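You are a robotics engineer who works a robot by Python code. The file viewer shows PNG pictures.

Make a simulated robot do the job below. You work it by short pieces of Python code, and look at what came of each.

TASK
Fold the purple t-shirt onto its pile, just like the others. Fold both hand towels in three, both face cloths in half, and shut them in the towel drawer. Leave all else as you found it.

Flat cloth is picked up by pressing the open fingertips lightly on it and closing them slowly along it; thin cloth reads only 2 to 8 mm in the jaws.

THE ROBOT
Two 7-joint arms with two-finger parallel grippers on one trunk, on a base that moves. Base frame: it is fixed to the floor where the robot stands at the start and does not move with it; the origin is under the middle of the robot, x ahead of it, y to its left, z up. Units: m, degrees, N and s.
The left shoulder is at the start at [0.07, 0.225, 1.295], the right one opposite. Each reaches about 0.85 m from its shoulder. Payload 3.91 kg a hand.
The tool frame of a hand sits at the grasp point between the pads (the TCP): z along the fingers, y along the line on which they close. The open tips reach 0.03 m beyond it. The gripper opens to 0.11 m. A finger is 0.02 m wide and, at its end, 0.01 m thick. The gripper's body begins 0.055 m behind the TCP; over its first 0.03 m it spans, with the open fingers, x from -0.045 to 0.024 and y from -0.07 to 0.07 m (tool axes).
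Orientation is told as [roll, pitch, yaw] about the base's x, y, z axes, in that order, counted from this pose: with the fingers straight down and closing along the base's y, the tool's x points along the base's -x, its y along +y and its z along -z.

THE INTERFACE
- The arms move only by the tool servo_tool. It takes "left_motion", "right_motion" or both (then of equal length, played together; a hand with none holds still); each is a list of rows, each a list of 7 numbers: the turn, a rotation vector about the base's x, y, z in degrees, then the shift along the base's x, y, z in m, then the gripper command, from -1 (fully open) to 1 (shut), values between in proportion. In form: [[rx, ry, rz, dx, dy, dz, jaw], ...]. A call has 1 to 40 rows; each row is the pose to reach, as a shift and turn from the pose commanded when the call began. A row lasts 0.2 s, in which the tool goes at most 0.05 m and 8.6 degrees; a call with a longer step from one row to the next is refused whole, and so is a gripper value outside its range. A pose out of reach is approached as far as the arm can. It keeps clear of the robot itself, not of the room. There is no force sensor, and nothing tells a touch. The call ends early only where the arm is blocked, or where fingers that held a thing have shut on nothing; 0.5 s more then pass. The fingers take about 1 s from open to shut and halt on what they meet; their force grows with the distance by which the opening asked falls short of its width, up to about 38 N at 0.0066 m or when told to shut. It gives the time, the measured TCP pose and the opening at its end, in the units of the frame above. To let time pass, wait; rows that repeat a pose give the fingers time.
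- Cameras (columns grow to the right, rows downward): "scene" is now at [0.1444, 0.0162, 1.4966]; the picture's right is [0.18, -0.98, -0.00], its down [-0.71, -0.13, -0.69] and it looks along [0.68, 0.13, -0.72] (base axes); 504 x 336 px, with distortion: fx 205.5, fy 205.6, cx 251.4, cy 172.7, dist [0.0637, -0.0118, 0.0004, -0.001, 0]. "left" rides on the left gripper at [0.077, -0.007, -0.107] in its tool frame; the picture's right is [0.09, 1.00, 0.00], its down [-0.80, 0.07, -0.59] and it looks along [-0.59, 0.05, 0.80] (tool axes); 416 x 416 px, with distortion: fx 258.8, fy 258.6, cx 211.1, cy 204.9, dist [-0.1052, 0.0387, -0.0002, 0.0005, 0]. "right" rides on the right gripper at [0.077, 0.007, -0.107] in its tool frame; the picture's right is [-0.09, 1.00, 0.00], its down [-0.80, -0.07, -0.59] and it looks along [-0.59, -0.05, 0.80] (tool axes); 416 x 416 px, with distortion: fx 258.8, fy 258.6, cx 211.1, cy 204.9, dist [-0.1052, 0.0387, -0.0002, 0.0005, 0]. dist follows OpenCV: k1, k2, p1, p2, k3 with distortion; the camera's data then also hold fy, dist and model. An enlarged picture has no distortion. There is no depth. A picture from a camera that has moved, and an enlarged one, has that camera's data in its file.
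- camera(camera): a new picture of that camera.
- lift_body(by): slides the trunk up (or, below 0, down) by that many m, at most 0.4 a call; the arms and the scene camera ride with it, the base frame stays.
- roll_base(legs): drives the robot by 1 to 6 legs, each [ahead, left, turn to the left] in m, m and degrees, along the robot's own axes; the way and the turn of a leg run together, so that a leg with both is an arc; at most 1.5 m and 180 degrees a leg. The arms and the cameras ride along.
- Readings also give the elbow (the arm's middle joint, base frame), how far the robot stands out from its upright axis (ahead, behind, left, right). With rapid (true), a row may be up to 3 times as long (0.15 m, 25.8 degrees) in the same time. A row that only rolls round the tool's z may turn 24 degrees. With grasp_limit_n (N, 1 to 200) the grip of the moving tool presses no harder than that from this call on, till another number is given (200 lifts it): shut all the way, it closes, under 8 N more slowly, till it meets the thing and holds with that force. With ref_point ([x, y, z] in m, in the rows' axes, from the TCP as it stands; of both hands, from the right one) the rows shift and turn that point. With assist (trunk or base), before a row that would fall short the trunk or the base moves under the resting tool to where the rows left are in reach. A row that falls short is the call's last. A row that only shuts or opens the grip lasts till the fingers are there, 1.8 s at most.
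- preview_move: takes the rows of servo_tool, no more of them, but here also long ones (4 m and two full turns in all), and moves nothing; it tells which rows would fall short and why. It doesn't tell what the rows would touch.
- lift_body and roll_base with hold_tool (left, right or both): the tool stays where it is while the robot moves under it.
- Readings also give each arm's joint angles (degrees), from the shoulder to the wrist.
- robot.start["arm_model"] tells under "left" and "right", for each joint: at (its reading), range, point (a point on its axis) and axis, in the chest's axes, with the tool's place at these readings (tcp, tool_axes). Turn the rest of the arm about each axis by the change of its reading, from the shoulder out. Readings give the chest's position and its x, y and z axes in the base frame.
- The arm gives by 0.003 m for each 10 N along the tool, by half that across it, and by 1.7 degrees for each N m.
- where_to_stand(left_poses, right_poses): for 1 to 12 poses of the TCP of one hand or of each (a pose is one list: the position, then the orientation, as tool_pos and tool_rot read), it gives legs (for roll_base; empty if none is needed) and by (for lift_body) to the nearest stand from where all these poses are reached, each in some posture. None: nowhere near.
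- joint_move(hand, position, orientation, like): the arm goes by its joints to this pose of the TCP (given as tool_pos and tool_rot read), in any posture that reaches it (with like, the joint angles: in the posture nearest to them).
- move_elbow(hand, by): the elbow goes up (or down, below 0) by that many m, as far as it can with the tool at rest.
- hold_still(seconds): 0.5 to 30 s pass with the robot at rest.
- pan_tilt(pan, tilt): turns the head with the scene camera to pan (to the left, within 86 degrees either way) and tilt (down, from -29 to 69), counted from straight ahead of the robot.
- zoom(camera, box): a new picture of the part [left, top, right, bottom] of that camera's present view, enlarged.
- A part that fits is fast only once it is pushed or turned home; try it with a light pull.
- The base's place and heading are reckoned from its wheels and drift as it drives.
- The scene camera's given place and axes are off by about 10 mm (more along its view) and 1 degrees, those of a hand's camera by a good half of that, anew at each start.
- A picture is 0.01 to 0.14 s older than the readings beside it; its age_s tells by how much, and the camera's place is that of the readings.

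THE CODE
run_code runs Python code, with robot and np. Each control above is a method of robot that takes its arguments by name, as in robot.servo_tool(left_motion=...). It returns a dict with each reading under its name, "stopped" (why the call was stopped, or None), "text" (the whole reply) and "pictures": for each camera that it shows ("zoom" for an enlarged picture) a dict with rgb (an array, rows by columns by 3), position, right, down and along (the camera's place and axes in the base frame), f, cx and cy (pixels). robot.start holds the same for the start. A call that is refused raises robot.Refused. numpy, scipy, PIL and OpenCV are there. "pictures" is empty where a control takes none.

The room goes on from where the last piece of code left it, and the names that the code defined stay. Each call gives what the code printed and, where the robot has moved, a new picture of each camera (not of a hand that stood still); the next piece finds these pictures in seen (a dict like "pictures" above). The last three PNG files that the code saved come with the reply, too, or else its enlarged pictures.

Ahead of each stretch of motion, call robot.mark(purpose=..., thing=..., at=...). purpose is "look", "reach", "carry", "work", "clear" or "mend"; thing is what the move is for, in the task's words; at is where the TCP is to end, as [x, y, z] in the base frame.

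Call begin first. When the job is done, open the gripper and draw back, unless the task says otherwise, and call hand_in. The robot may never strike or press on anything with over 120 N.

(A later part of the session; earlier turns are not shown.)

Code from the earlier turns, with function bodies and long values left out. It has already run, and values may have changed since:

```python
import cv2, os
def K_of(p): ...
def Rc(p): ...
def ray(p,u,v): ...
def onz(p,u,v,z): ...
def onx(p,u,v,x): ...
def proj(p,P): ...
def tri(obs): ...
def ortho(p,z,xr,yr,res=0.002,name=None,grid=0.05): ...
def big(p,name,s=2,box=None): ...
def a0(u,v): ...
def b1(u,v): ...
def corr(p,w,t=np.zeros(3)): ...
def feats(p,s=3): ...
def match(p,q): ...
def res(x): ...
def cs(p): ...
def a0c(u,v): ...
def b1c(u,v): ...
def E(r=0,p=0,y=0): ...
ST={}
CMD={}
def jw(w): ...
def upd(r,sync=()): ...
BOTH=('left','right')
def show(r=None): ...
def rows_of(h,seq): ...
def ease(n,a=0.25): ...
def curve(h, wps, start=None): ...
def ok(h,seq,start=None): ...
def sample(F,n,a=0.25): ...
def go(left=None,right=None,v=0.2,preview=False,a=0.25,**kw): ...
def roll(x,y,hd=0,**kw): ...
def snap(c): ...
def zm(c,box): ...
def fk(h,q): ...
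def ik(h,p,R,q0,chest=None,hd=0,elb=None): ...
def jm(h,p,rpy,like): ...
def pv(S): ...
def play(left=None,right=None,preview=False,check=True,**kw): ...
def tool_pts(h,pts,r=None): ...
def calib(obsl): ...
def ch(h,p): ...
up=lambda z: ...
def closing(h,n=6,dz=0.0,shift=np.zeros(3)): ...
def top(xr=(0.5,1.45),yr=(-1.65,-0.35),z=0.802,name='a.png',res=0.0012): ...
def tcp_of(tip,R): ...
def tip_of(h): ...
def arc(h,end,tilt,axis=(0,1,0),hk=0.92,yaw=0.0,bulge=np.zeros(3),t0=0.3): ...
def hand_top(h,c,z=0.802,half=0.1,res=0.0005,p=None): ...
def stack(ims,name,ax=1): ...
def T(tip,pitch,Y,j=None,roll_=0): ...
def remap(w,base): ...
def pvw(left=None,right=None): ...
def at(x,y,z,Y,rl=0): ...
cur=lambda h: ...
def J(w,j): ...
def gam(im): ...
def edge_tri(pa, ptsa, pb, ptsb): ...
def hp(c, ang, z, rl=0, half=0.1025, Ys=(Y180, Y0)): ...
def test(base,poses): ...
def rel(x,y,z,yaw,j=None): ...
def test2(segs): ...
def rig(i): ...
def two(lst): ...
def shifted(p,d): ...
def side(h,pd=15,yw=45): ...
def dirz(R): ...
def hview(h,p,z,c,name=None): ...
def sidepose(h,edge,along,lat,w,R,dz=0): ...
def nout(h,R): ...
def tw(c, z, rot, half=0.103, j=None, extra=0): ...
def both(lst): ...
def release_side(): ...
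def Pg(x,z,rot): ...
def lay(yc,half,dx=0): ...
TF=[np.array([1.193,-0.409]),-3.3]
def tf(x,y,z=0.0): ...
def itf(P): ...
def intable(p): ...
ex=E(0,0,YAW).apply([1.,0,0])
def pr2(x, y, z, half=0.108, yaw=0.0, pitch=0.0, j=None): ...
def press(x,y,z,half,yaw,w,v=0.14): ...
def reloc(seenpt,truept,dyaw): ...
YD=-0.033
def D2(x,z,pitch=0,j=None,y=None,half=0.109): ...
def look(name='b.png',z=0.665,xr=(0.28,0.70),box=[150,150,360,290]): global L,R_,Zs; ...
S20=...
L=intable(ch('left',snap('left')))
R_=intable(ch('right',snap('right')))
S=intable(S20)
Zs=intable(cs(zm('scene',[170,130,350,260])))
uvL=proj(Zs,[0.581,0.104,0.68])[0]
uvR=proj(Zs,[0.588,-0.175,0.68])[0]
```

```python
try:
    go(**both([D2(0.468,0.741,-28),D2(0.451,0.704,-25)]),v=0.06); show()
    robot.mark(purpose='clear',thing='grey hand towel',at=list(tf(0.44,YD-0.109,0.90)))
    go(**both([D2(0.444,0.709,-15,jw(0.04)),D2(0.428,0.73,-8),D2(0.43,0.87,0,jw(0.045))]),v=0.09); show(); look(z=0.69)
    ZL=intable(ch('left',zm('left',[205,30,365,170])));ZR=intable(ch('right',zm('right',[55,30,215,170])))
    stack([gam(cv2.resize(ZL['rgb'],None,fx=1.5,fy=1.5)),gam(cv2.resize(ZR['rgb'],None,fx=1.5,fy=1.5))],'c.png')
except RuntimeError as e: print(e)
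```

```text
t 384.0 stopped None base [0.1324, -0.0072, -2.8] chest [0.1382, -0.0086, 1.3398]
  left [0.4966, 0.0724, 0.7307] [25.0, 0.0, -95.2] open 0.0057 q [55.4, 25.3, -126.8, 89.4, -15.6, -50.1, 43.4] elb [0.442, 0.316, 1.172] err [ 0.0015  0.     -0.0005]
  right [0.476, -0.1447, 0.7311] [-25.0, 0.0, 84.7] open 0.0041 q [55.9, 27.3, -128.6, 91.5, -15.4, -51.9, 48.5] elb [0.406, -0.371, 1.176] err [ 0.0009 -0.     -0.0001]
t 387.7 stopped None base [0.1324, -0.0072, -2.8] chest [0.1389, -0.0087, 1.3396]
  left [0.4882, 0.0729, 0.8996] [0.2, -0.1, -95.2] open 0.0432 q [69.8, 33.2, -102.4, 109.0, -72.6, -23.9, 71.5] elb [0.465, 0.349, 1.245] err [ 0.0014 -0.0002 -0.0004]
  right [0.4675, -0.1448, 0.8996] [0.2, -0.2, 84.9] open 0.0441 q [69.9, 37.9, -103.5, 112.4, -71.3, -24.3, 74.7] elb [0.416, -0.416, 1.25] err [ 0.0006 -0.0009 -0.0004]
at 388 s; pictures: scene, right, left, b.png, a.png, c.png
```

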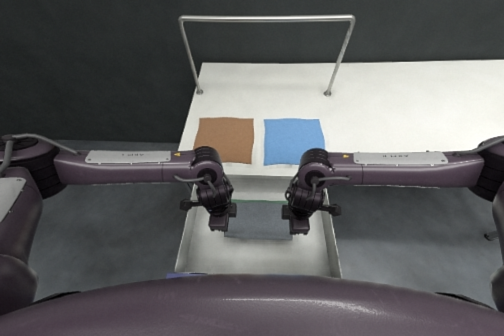

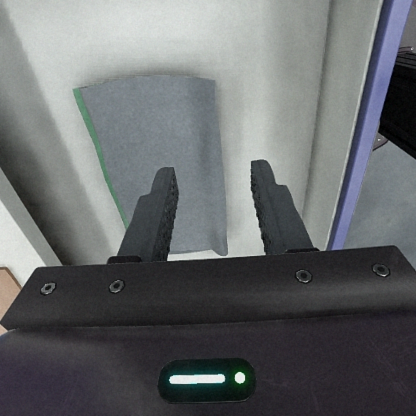

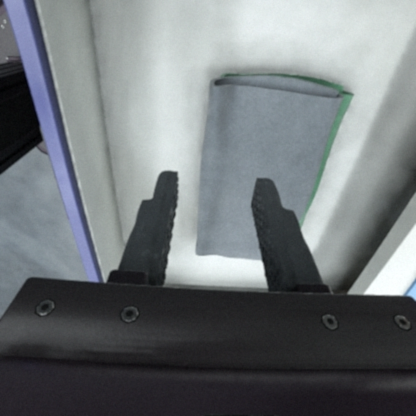

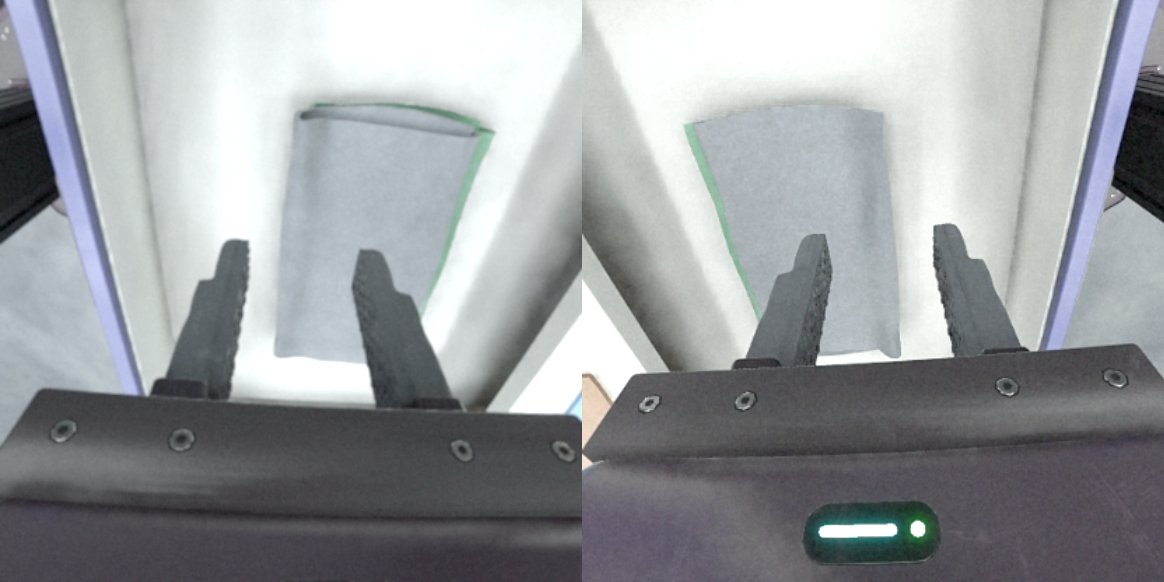

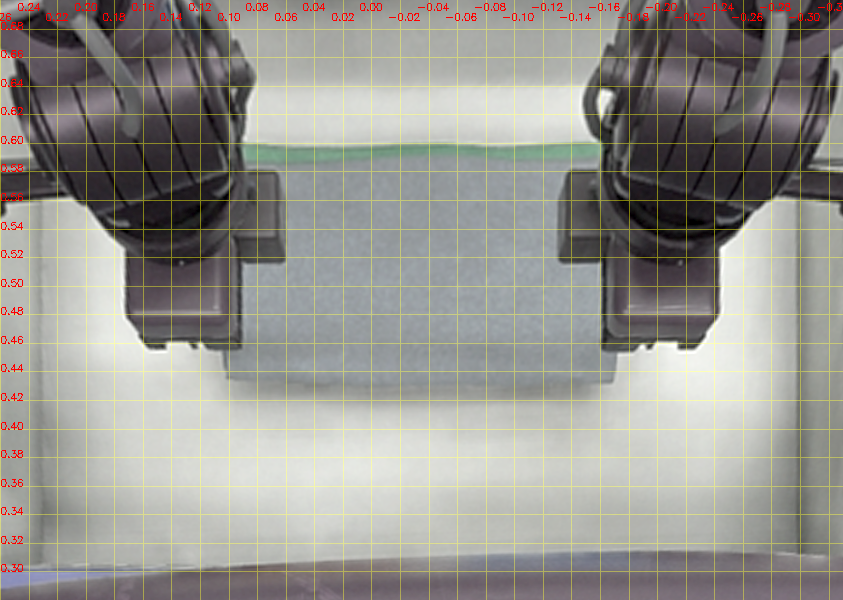

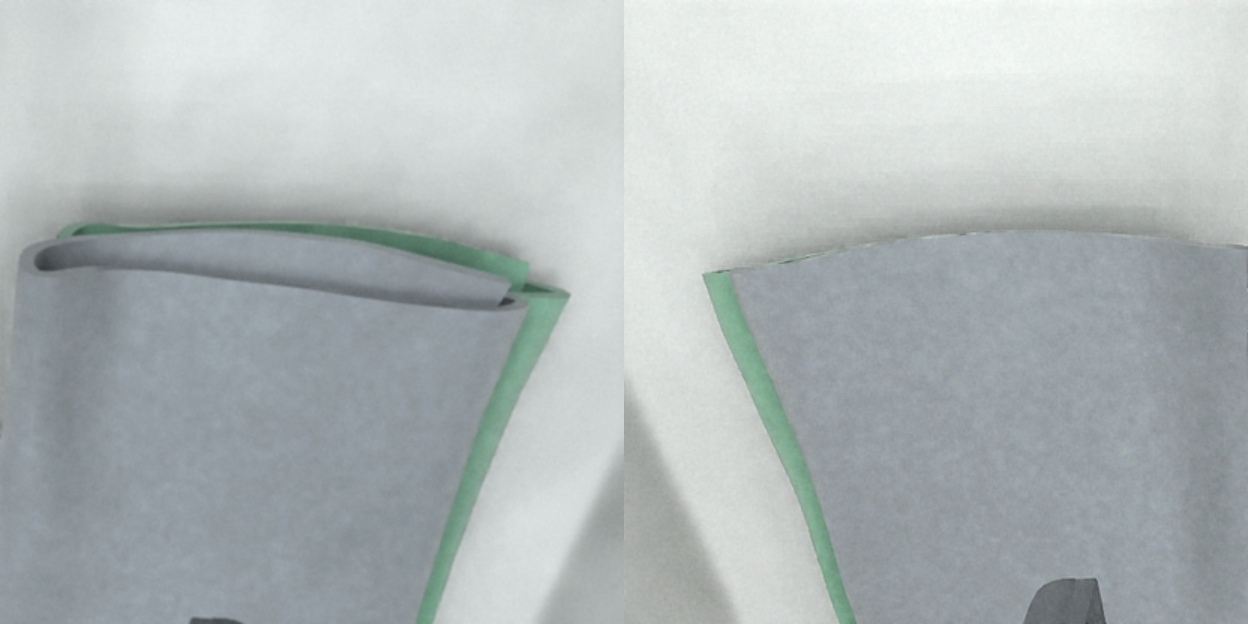

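```python
print('grey near corners',tri([(L,196,254),(R_,215,80)]),tri([(L,211,81),(R_,227,254)]),'far L',tri([(L,342,97),(Zs,*proj(Zs,[0.588,0.09,0.69])[0])]))
robot.mark(purpose='reach',thing='blue face cloth, at its middle line',at=list(tf(0.853,-0.185,0.833)))
b=tf(0.235,-0.185); roll(b[0],b[1],-5.2); upd(robot.lift_body(by=-0.035),BOTH); show(); print(itf(ST['robot x, y, heading'][:2]))
S21=cs(snap('scene')); ZG=cs(zm('scene',[110,100,350,260]))
ortho(intable(S21),0.803,(0.6,1.5),(-1.0,0.4),0.0014,'a.png'); ortho(intable(ZG),0.803,(0.62,1.04),(-0.38,0.3),0.0007,'b.png',0.02);
```

```text
grey near corners (array([ 0.4278, -0.1674,  0.6977]), [0.0017157486688682833, 0.0017157486688682932]) (array([0.4277, 0.103 , 0.7055]), [0.0005410366497672211, 0.00054103664976719]) far L (array([0.6004, 0.0942, 0.6572]), [0.0018710197609559086, 0.0018710197609558728])
t 391.1 stopped None base [0.2703, -0.1754, -5.5] chest [0.2753, -0.1715, 1.3044]
  left [0.6285, -0.1057, 0.865] [0.0, -0.1, -97.8] open 0.0432 q [69.9, 33.2, -102.4, 108.9, -72.6, -23.6, 71.5] elb [0.618, 0.171, 1.211] err [0. 0. 0.]
  right [0.5981, -0.3221, 0.8648] [0.1, -0.2, 82.3] open 0.0441 q [70.1, 37.8, -103.6, 112.4, -71.2, -24.2, 74.7] elb [0.535, -0.591, 1.215] err [0. 0. 0.]
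[ 0.2371 -0.1913  0.    ]
at 391 s; pictures: scene, right, left, a.png, b.png
```

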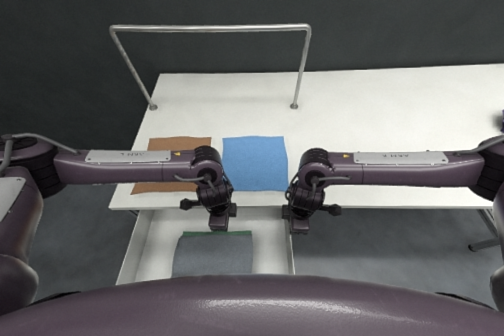

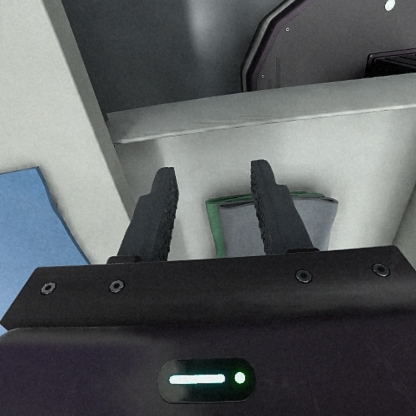

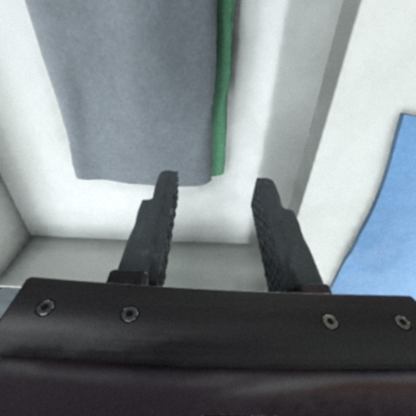

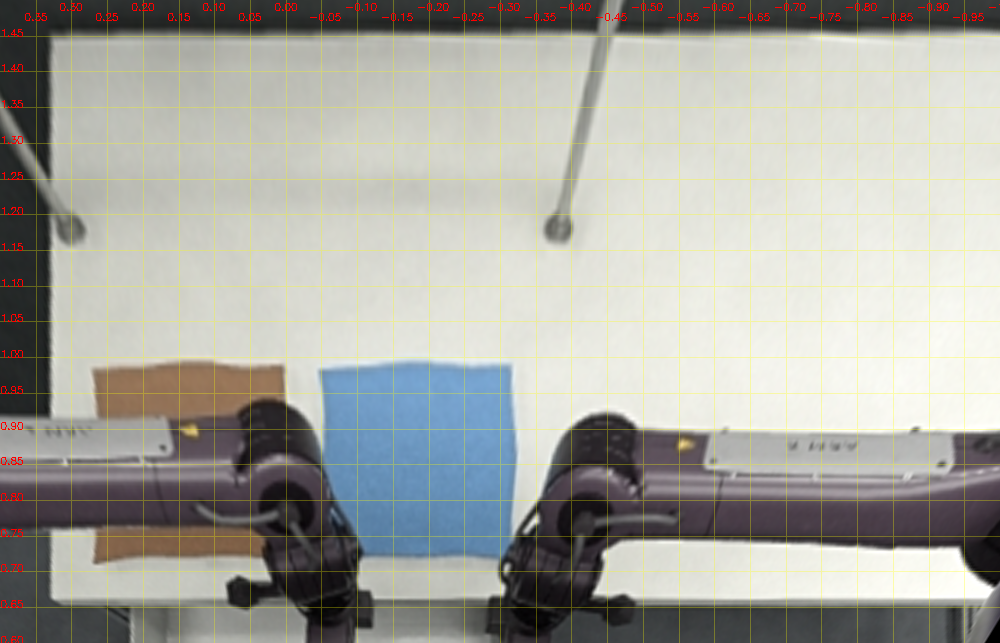

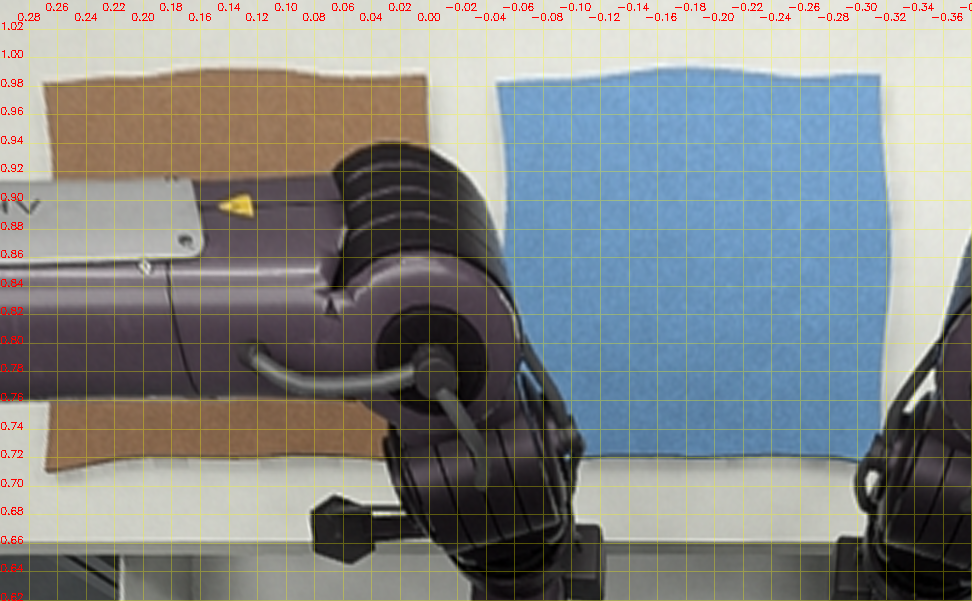

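```python
print(itf(onz(ch('left',seen['left']),401,113,0.803)),itf(onz(ch('right',seen['right']),36,167,0.803)))
try:
    go(**both([pr2(0.70,-0.187,0.86,0.108,0.7,j=jw(0.045)),pr2(0.84,-0.187,0.84,0.108,0.7),pr2(0.849,-0.187,0.813,0.108,0.7)]),v=0.13)
    go(**both([pr2(0.849,-0.187,0.8005,0.108,0.7)]),v=0.03,a=0); show()
    stack([gam(ortho(intable(ch(h,snap(h))),0.803,(0.68,1.02),(-0.36,-0.02),0.0007,None,0.02)) for h in BOTH],'a.png')
except RuntimeError as e: print(e)
```

```text
[ 0.7024 -0.047   0.803 ] [ 0.7114 -0.3173  0.803 ]
t 395.1 stopped None base [0.2703, -0.1754, -5.5] chest [0.2746, -0.1713, 1.3051]
  left [0.8919, -0.12, 0.8339] [0.4, 0.0, -94.6] open 0.0431 q [72.8, -4.5, -115.3, 19.9, -64.5, 15.0, 32.5] elb [0.638, -0.021, 1.2091] err [ 0.0033 -0.0006  0.0034]
  right [0.8753, -0.3333, 0.8336] [0.1, -0.2, 85.3] open 0.0441 q [72.7, -8.1, -125.6, 15.8, -61.9, 25.0, 35.1] elb [0.602, -0.369, 1.206] err [0.0039 0.0014 0.0031]
at 395 s; pictures: scene, right, left, a.png
```

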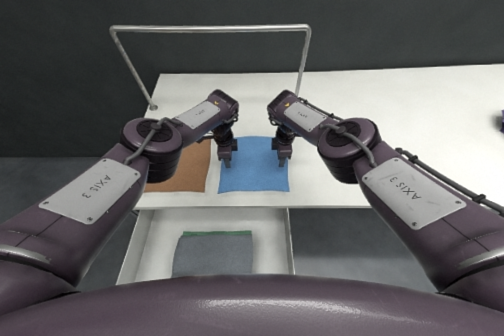

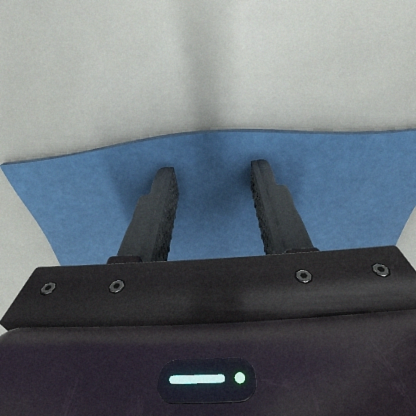

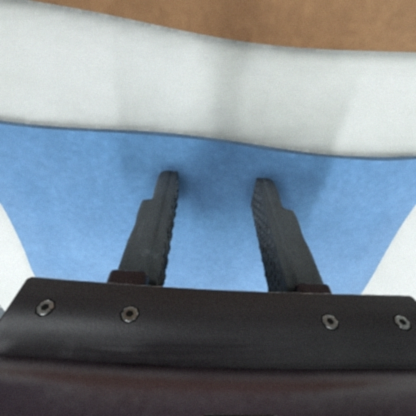

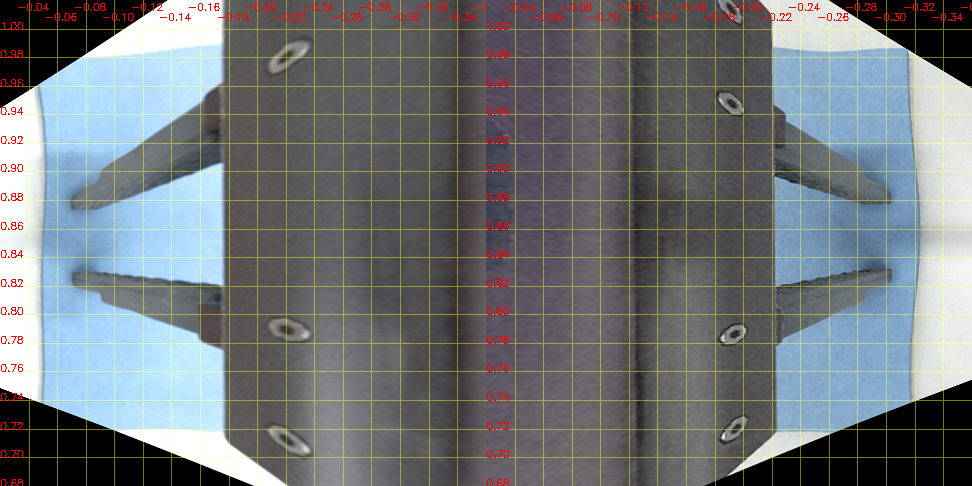

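```python
robot.mark(purpose='work',thing='blue face cloth, pinch the fold',at=list(CMD['right'][0]))
try:
    play(left=closing('left',7,0.0015,-0.002*ex),right=closing('right',7,0.0015,-0.003*ex)); show()
    if min(ST['left_opening'],ST['right_opening'])>0.002:
        robot.mark(purpose='carry',thing='blue face cloth, into the drawer',at=list(tf(0.563,YD-0.109,0.742)))
        go(**both([pr2(0.835,-0.187,0.87,0.109,0.5,-3),pr2(0.78,-0.187,0.945,0.109,0,-5),pr2(0.62,-0.187,0.955,0.109,0,0)]),v=0.14); show()
        big({'rgb':gam(zm('scene',[170,130,350,260])['rgb'])},'c.png',2)
        if min(ST['left_opening'],ST['right_opening'])>0.002:
            b=tf(0.12,-0.035); roll(b[0],b[1],-5.3); show()
            S22=cs(snap('scene')); ortho(intable(S22),0.802,(0.5,1.3),(-0.8,0.45),0.0012,'a.png')
except RuntimeError as e: print(e)
```

```text
t 403.9 stopped None base [0.2703, -0.1754, -5.5] chest [0.2756, -0.1714, 1.3048]
  left [0.8909, -0.121, 0.8341] [0.2, -0.1, -94.7] open 0.006 q [73.0, -3.6, -113.5, 21.3, -65.0, 13.4, 32.1] elb [0.639, -0.017, 1.21] err [ 0.0043 -0.0017  0.0021]
  right [0.8722, -0.3329, 0.8341] [-0.3, 0.2, 85.2] open 0.0062 q [74.0, -4.3, -119.1, 22.5, -63.0, 17.6, 34.8] elb [0.605, -0.388, 1.213] err [0.0038 0.0017 0.0021]
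t 406.8 stopped None base [0.2703, -0.1754, -5.5] chest [0.2762, -0.1713, 1.3062]
  left [0.6619, -0.0976, 0.9847] [0.2, -0.2, -95.4] open 0.0058 q [101.3, 33.2, -114.0, 118.8, -69.7, -0.5, 83.5] elb [0.632, 0.171, 1.349] err [-0.     -0.     -0.0003]
  right [0.6425, -0.314, 0.9846] [-0.1, 0.0, 84.7] open 0.0058 q [101.6, 32.6, -114.4, 118.4, -69.5, -0.2, 83.8] elb [0.564, -0.571, 1.351] err [ 0.0005  0.0007 -0.0004]
t 409.4 stopped None base [0.1698, -0.008, -5.2] chest [0.175, -0.0066, 1.3062]
  left [0.5613, 0.0672, 0.9847] [0.1, -0.2, -95.5] open 0.0058 q [101.2, 33.2, -114.1, 118.6, -69.7, -0.4, 83.3] elb [0.531, 0.335, 1.349] err [0. 0. 0.]
  right [0.5415, -0.1491, 0.9849] [-0.1, -0.1, 84.7] open 0.0058 q [101.6, 32.7, -114.4, 118.4, -69.4, -0.1, 83.7] elb [0.463, -0.407, 1.351] err [0. 0. 0.]
at 410 s; pictures: scene, right, left, c.png, a.png
```

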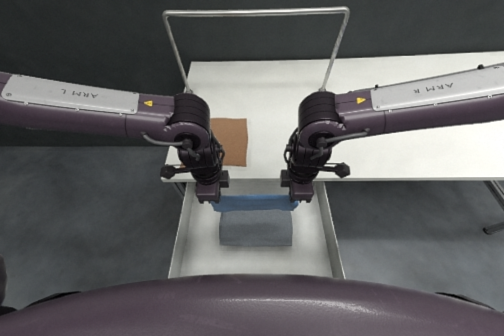

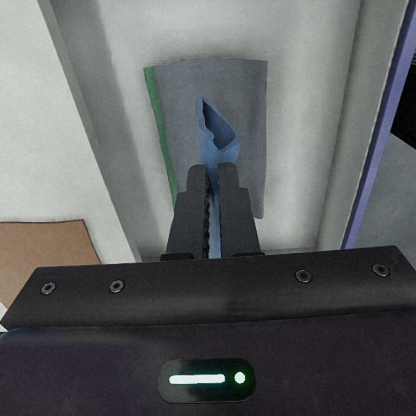

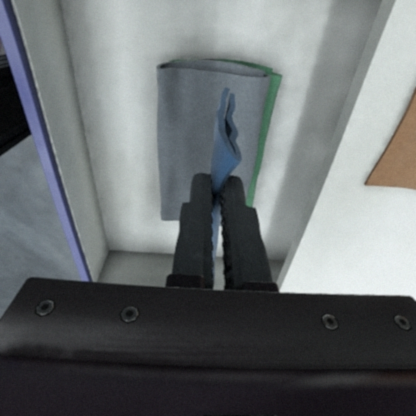

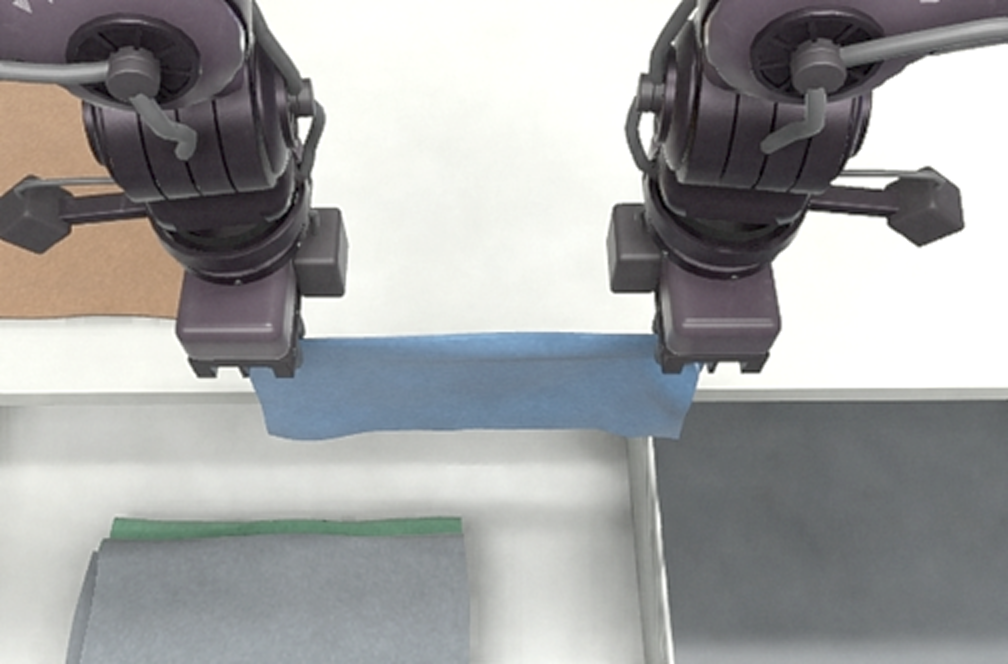

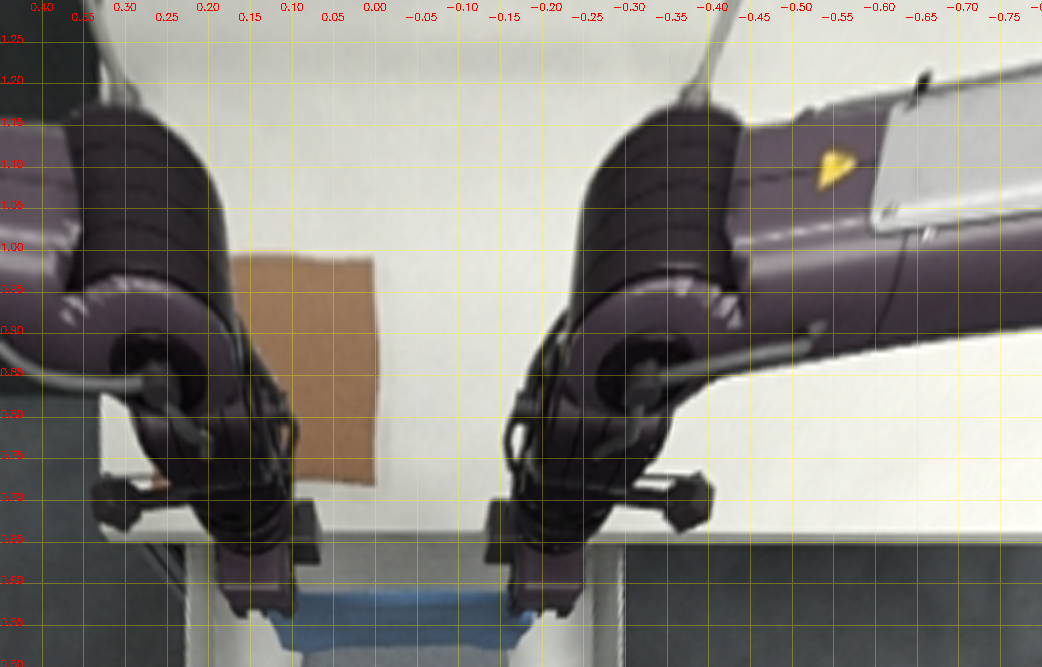

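```python
L=intable(ch('left',snap('left')));R_=intable(ch('right',snap('right')))
print('grey near',tri([(L,161,219),(R_,267,61)]),tri([(L,157,67),(R_,263,218)]))
try:
    go(**both([D2(0.44,0.895,0),D2(0.412,0.85,2),D2(0.43,0.818,4),D2(0.48,0.783,6),D2(0.528,0.742,8),D2(0.556,0.712,8)]),v=0.08); show(); look(z=0.70)
except RuntimeError as e: print(e)
```

```text
grey near (array([ 0.4298, -0.1691,  0.6977]), [0.001375761000165313, 0.0013757610001654118]) (array([0.4311, 0.0992, 0.7093]), [0.000959072009958918, 0.0009590720099590678])
t 416.9 stopped None base [0.1698, -0.008, -5.2] chest [0.176, -0.0074, 1.3062]
  left [0.6158, 0.0602, 0.7417] [-7.9, 0.0, -95.5] open 0.0057 q [70.6, 13.8, -123.4, 66.7, -52.3, 2.7, 57.1] elb [0.539, 0.24, 1.198] err [-0.0006 -0.001  -0.    ]
  right [0.5966, -0.1554, 0.7417] [8.1, 0.0, 84.8] open 0.0057 q [70.6, 13.6, -123.6, 66.2, -52.4, 3.2, 57.0] elb [0.488, -0.317, 1.198] err [ 0.0001  0.0004 -0.    ]
at 417 s; pictures: scene, right, left, b.png, a.png
```

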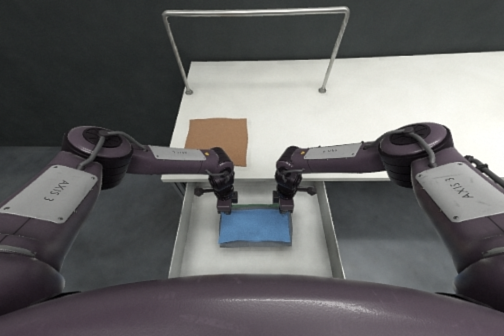

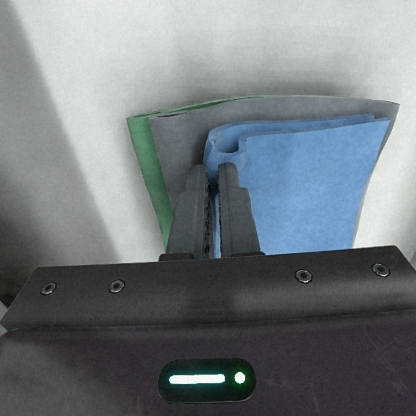

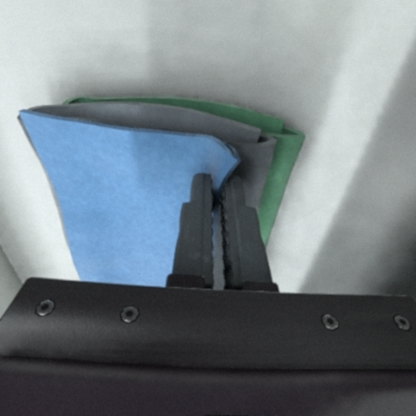

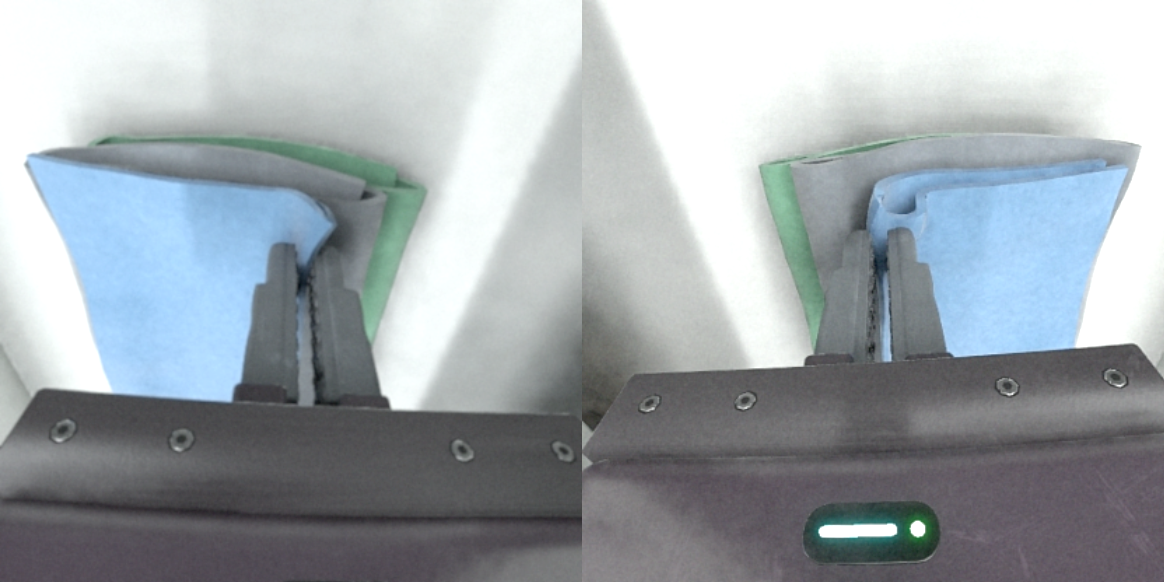

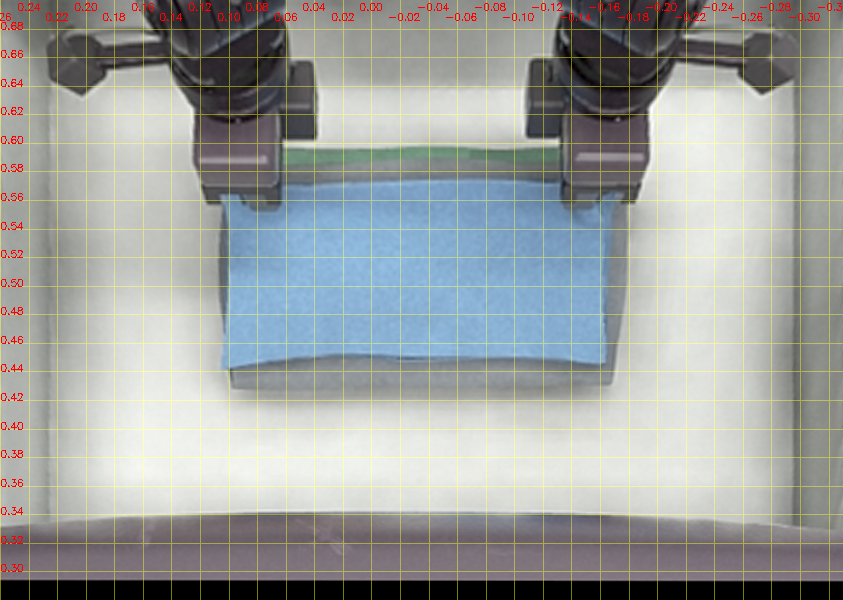

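```python
robot.mark(purpose='clear',thing='blue face cloth',at=list(tf(0.55,YD-0.109,0.89)))
try:
    go(**both([D2(0.562,0.715,2,jw(0.04)),D2(0.568,0.735,0),D2(0.555,0.865,0,jw(0.045))]),v=0.09); show(); look(z=0.70)
    ZL=intable(ch('left',zm('left',[120,20,290,190])));ZR=intable(ch('right',zm('right',[130,20,300,190])))
    stack([gam(cv2.resize(ZL['rgb'],None,fx=1.5,fy=1.5)),gam(cv2.resize(ZR['rgb'],None,fx=1.5,fy=1.5))],'c.png')
except RuntimeError as e: print(e)
```

```text
t 419.5 stopped None base [0.1698, -0.008, -5.2] chest [0.1759, -0.0074, 1.3059]
  left [0.6115, 0.0614, 0.8949] [-0.1, 0.0, -95.1] open 0.0439 q [88.8, 27.8, -116.7, 99.5, -63.2, -5.5, 70.9] elb [0.545, 0.309, 1.291] err [ 0.0002 -0.0003 -0.0001]
  right [0.5911, -0.1559, 0.895] [0.0, -0.2, 84.7] open 0.0437 q [89.2, 27.8, -117.2, 99.7, -62.6, -5.4, 70.8] elb [0.48, -0.386, 1.293] err [-0.0002 -0.0005  0.    ]
at 420 s; pictures: scene, right, left, b.png, a.png, c.png
```

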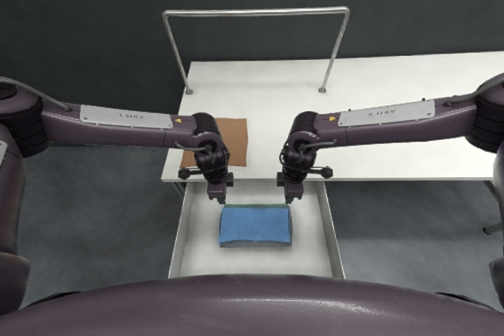

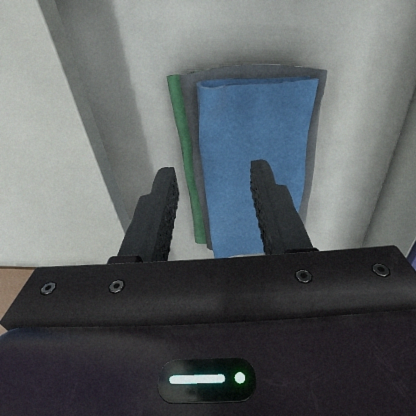

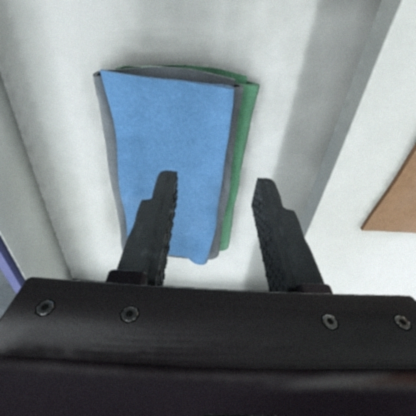

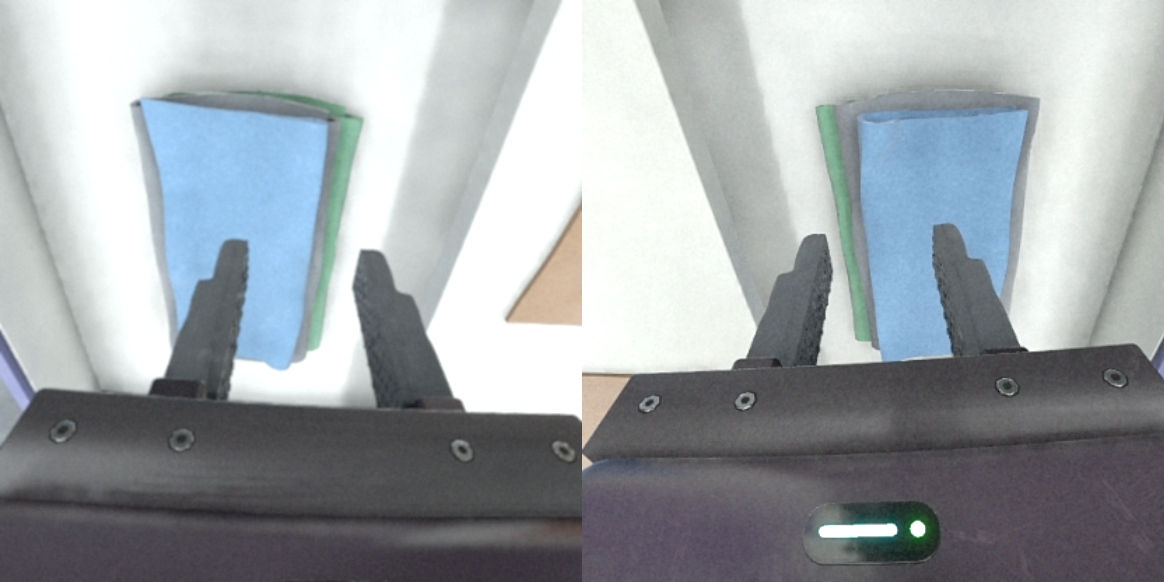

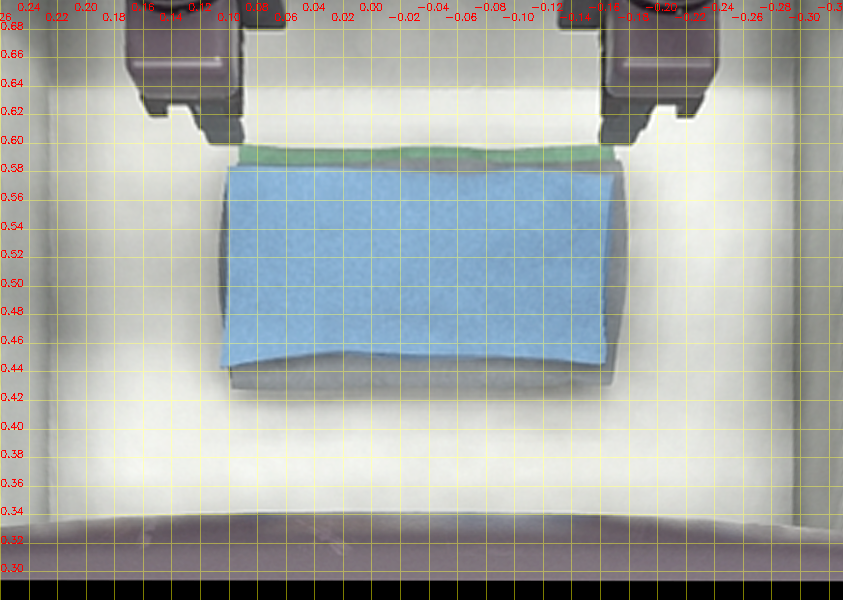

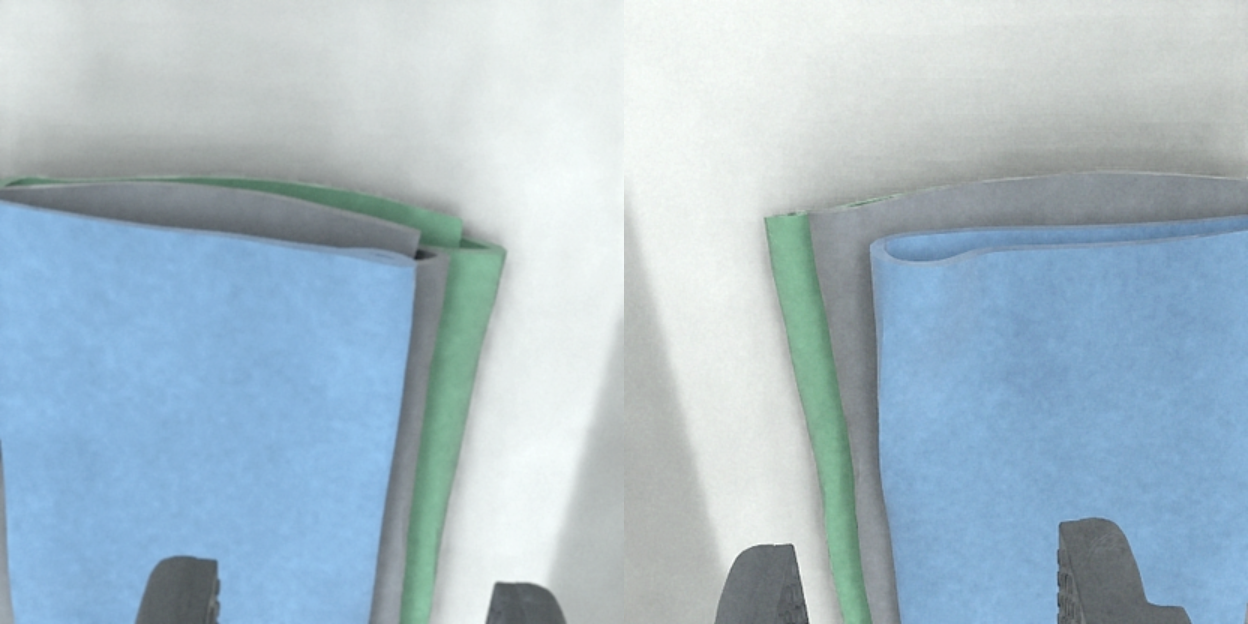

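```python
show()
print(TF)
import inspect
p=snap('scene')
from PIL import Image
Image.fromarray(p['rgb']).resize((1008,672),Image.LANCZOS).save('a.png')
```

```text
t 419.5 stopped None base [0.1698, -0.008, -5.2] chest [0.1759, -0.0074, 1.3059]
  left [0.6115, 0.0614, 0.8949] [-0.1, 0.0, -95.1] open 0.0439 q [88.8, 27.8, -116.7, 99.5, -63.2, -5.5, 70.9] elb [0.545, 0.309, 1.291] err [ 0.0002 -0.0003 -0.0001]
  right [0.5911, -0.1559, 0.895] [0.0, -0.2, 84.7] open 0.0437 q [89.2, 27.8, -117.2, 99.7, -62.6, -5.4, 70.8] elb [0.48, -0.386, 1.293] err [-0.0002 -0.0005  0.    ]
[array([ 1.1921, -0.4476]), -5.25]
at 420 s; pictures: a.png
```

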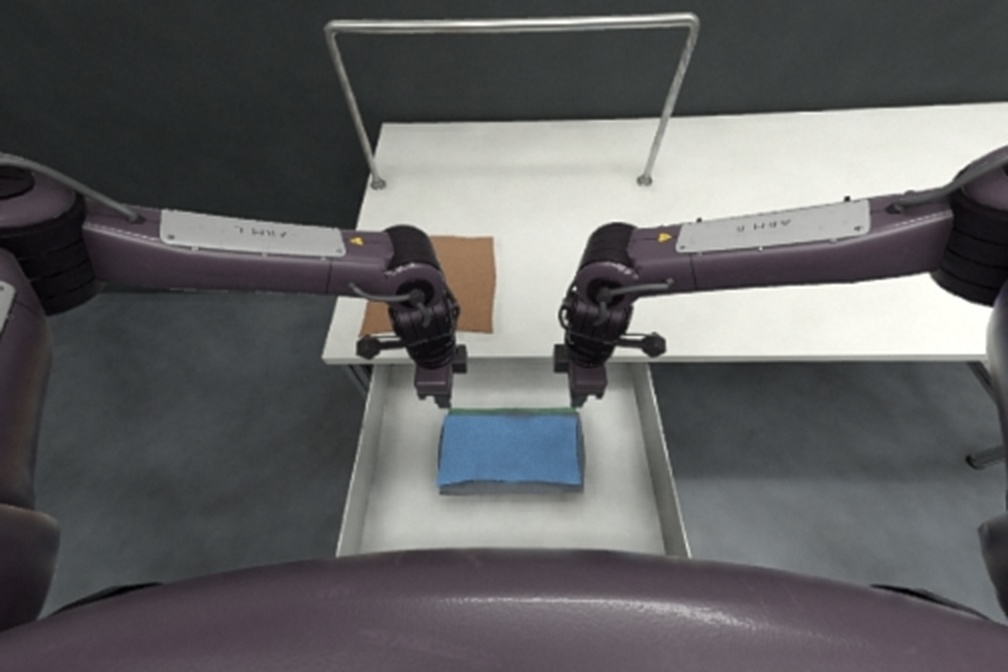

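```python
robot.mark(purpose='reach',thing='brown face cloth',at=[float(v) for v in tf(0.849,0.133,0.83)])
b=tf(0.235,0.133); roll(b[0],b[1],-5.2); show()
Zs=intable(cs(zm('scene',[150,80,360,220])))
Image.fromarray(gam(ortho(Zs,0.803,(0.60,1.25),(-0.12,0.42),0.0008,None,0.05))).save('a.png')
L=intable(ch('left',snap('left')));R_=intable(ch('right',snap('right')))
stack([gam(ortho(L,0.803,(0.62,1.05),(-0.06,0.36),0.0008,None,0.02)),gam(ortho(R_,0.803,(0.62,1.05),(-0.06,0.36),0.0008,None,0.02))],'b.png')
```

```text
t 421.7 stopped None base [0.2983, 0.1505, -5.4] chest [0.3049, 0.1505, 1.3059]
  left [0.74, 0.2196, 0.8946] [-0.1, 0.0, -95.0] open 0.0439 q [88.8, 27.8, -116.7, 99.5, -63.2, -5.5, 70.9] elb [0.673, 0.467, 1.291] err [0. 0. 0.]
  right [0.72, 0.0026, 0.8947] [0.0, -0.1, 84.8] open 0.0437 q [89.2, 27.7, -117.2, 99.7, -62.6, -5.4, 70.8] elb [0.609, -0.228, 1.293] err [0. 0. 0.]
at 422 s; pictures: scene, right, left, a.png, b.png
```

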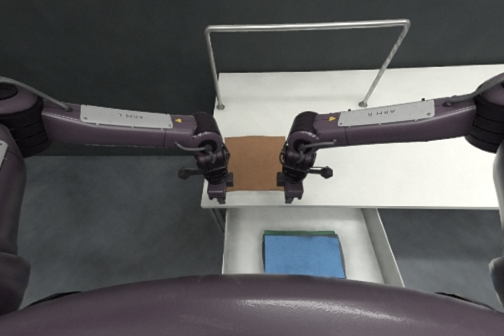

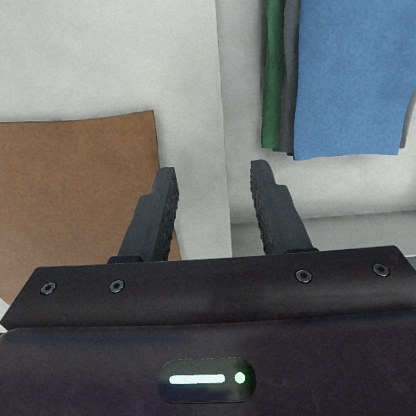

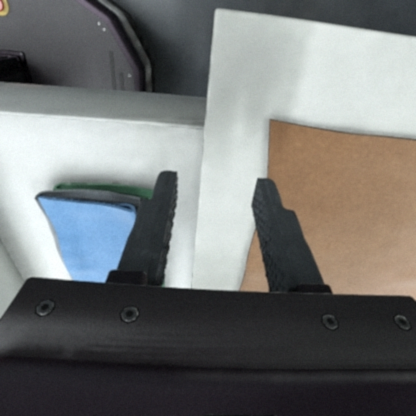

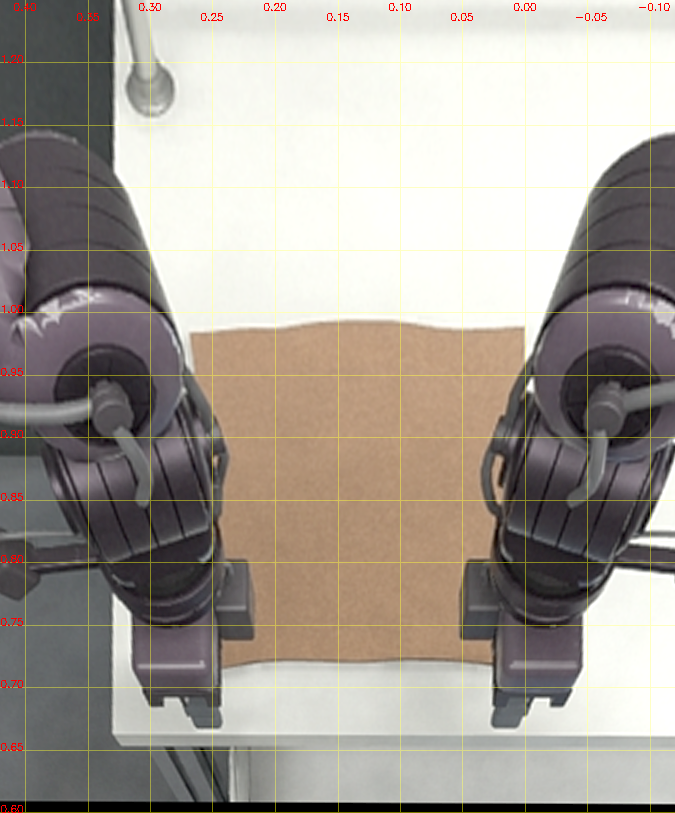

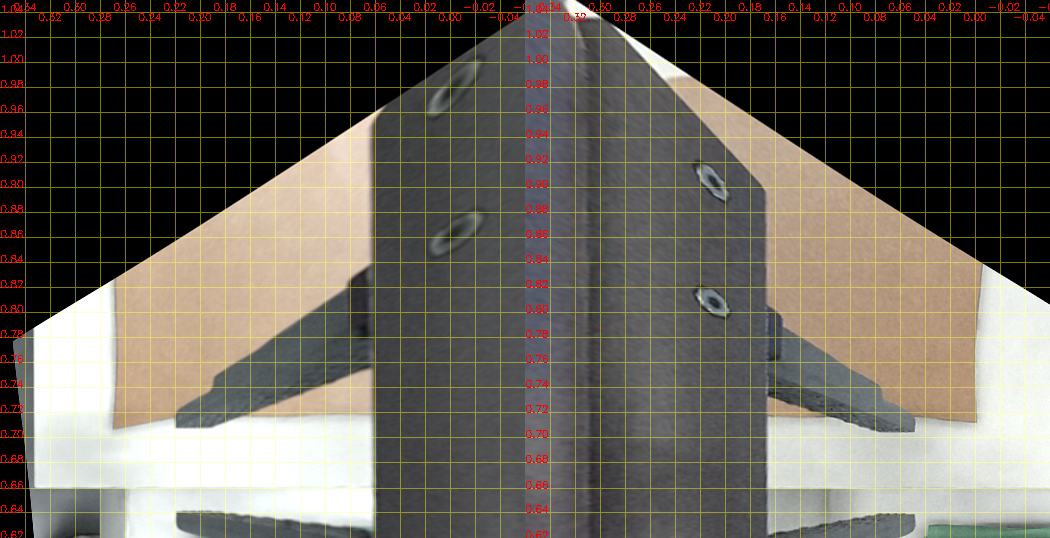

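```python
y=0.133
ex=E(0,0,TF[1]).apply([1,0,0]); ey=E(0,0,TF[1]).apply([0,1,0])
robot.mark(purpose='reach',thing='brown face cloth',at=[float(v) for v in tf(0.849,0.241,0.83)])
go(**both([pr2(0.75,y,0.86,0.108,0.7,j=jw(0.045)),pr2(0.838,y,0.838,0.108,0.7),pr2(0.849,y,0.813,0.108,0.7)]),v=0.13)
show()
for h in BOTH: print(h, itf(tip_of(*CMD[h])))
L=intable(ch('left',snap('left')));R_=intable(ch('right',snap('right')))
stack([gam(ortho(L,0.803,(0.66,1.05),(0.12,0.36),0.0006,None,0.02)),gam(ortho(R_,0.803,(0.66,1.05),(-0.09,0.15),0.0006,None,0.02))],'b.png')
```

```text
t 424.6 stopped None base [0.2982, 0.1505, -5.4] chest [0.3056, 0.15, 1.3058]
  left [0.916, 0.1989, 0.8428] [-0.1, 0.0, -94.6] open 0.0439 q [78.6, -0.5, -125.0, 34.2, -59.1, 20.5, 44.7] elb [0.678, 0.322, 1.236] err [-0.0018 -0.0003 -0.0002]
  right [0.9005, -0.0166, 0.8433] [0.0, -0.1, 85.2] open 0.0437 q [78.5, -0.7, -125.8, 32.6, -58.8, 21.8, 42.8] elb [0.639, -0.087, 1.235] err [-0.0002 -0.0005  0.0003]
Traceback (most recent call last):
  File "code124", line 6, in <module>
    for h in BOTH: print(h, itf(tip_of(*CMD[h])))
                                ~~~~~~^^^^^^^^^
TypeError: tip_of() takes 1 positional argument but 2 were given
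at 425 s; pictures: scene, right, left
```

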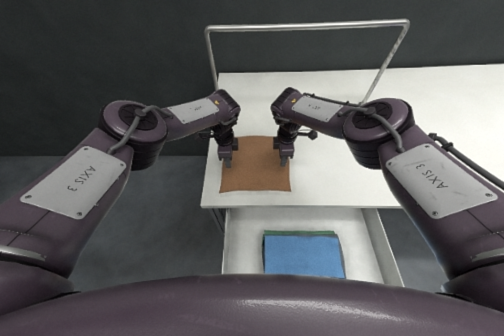

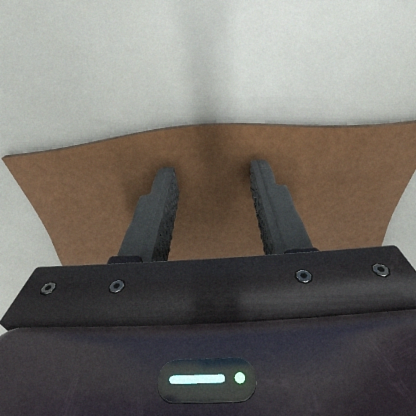

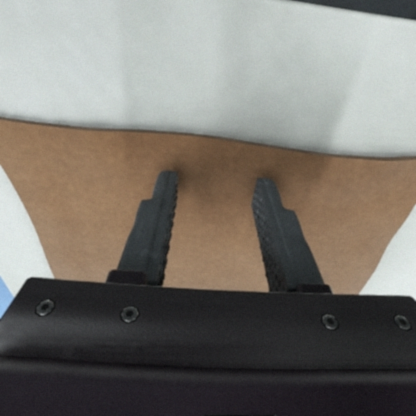

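```python
for h in BOTH: print(h, itf(CMD[h][0]))
L=intable(ch('left',snap('left')));R_=intable(ch('right',snap('right')))
a=gam(ortho(L,0.803,(0.66,1.05),(0.12,0.36),0.0005,None,0.02));b=gam(ortho(R_,0.803,(0.66,1.05),(-0.09,0.15),0.0005,None,0.02))
Image.fromarray(np.hstack([a,b])).save('b.png')
```

```text
left [0.8477 0.241  0.843 ]
right [0.8503 0.025  0.843 ]
at 425 s; pictures: b.png
```

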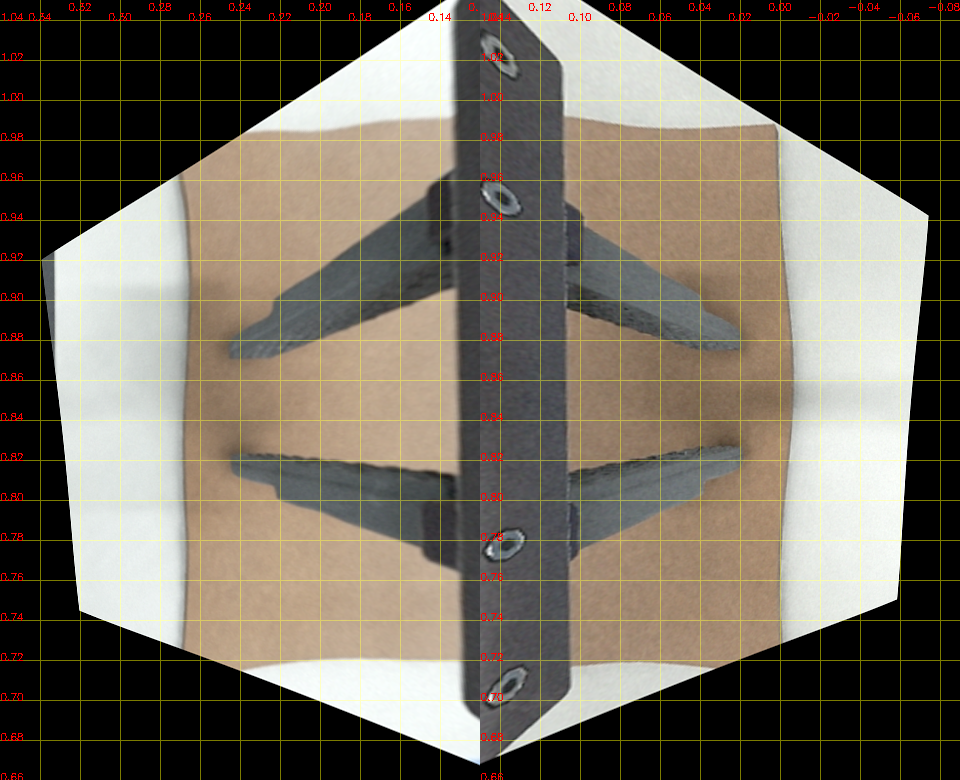

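```python
robot.mark(purpose='reach',thing='brown face cloth',at=[float(v) for v in tf(0.849,0.241,0.8305)])
go(**both([pr2(0.8495,y,0.8005,0.108,0.7)]),v=0.03,a=0)
show()
def tp(h): return itf(np.array(ST[h+' tool_pos'])) if h+' tool_pos' in ST else None
print([k for k in ST.keys()])
```

```text
t 425.4 stopped None base [0.2982, 0.1505, -5.4] chest [0.3035, 0.1503, 1.3061]
  left [0.9174, 0.1989, 0.8342] [0.1, 0.0, -94.5] open 0.0439 q [76.6, -2.7, -126.7, 29.4, -58.2, 22.5, 43.9] elb [0.673, 0.311, 1.226] err [-0.0009 -0.0003  0.0037]
  right [0.9003, -0.0166, 0.8339] [0.0, -0.1, 85.2] open 0.0437 q [76.4, -2.8, -127.6, 28.1, -57.9, 23.8, 42.1] elb [0.637, -0.076, 1.224] err [-0.0009 -0.0005  0.0034]
['stopped', 'text', 'taken', 'time_s', 'left_tool_pos', 'left_tool_rot', 'left_opening', 'left_joint angles', 'left_elbow', 'right_tool_pos', 'right_tool_rot', 'right_opening', 'right_joint angles', 'right_elbow', 'trunk travel left (down, up)', 'robot x, y, heading', 'stands out', 'chest position', 'chest axes', 'head pan, tilt', 'left hand out of reach, approached as far as the arm can', "left joints allow a turn about the tool's z of", "right joints allow a turn about the tool's z of", 'cut short']
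at 425 s; pictures: scene, right, left
```

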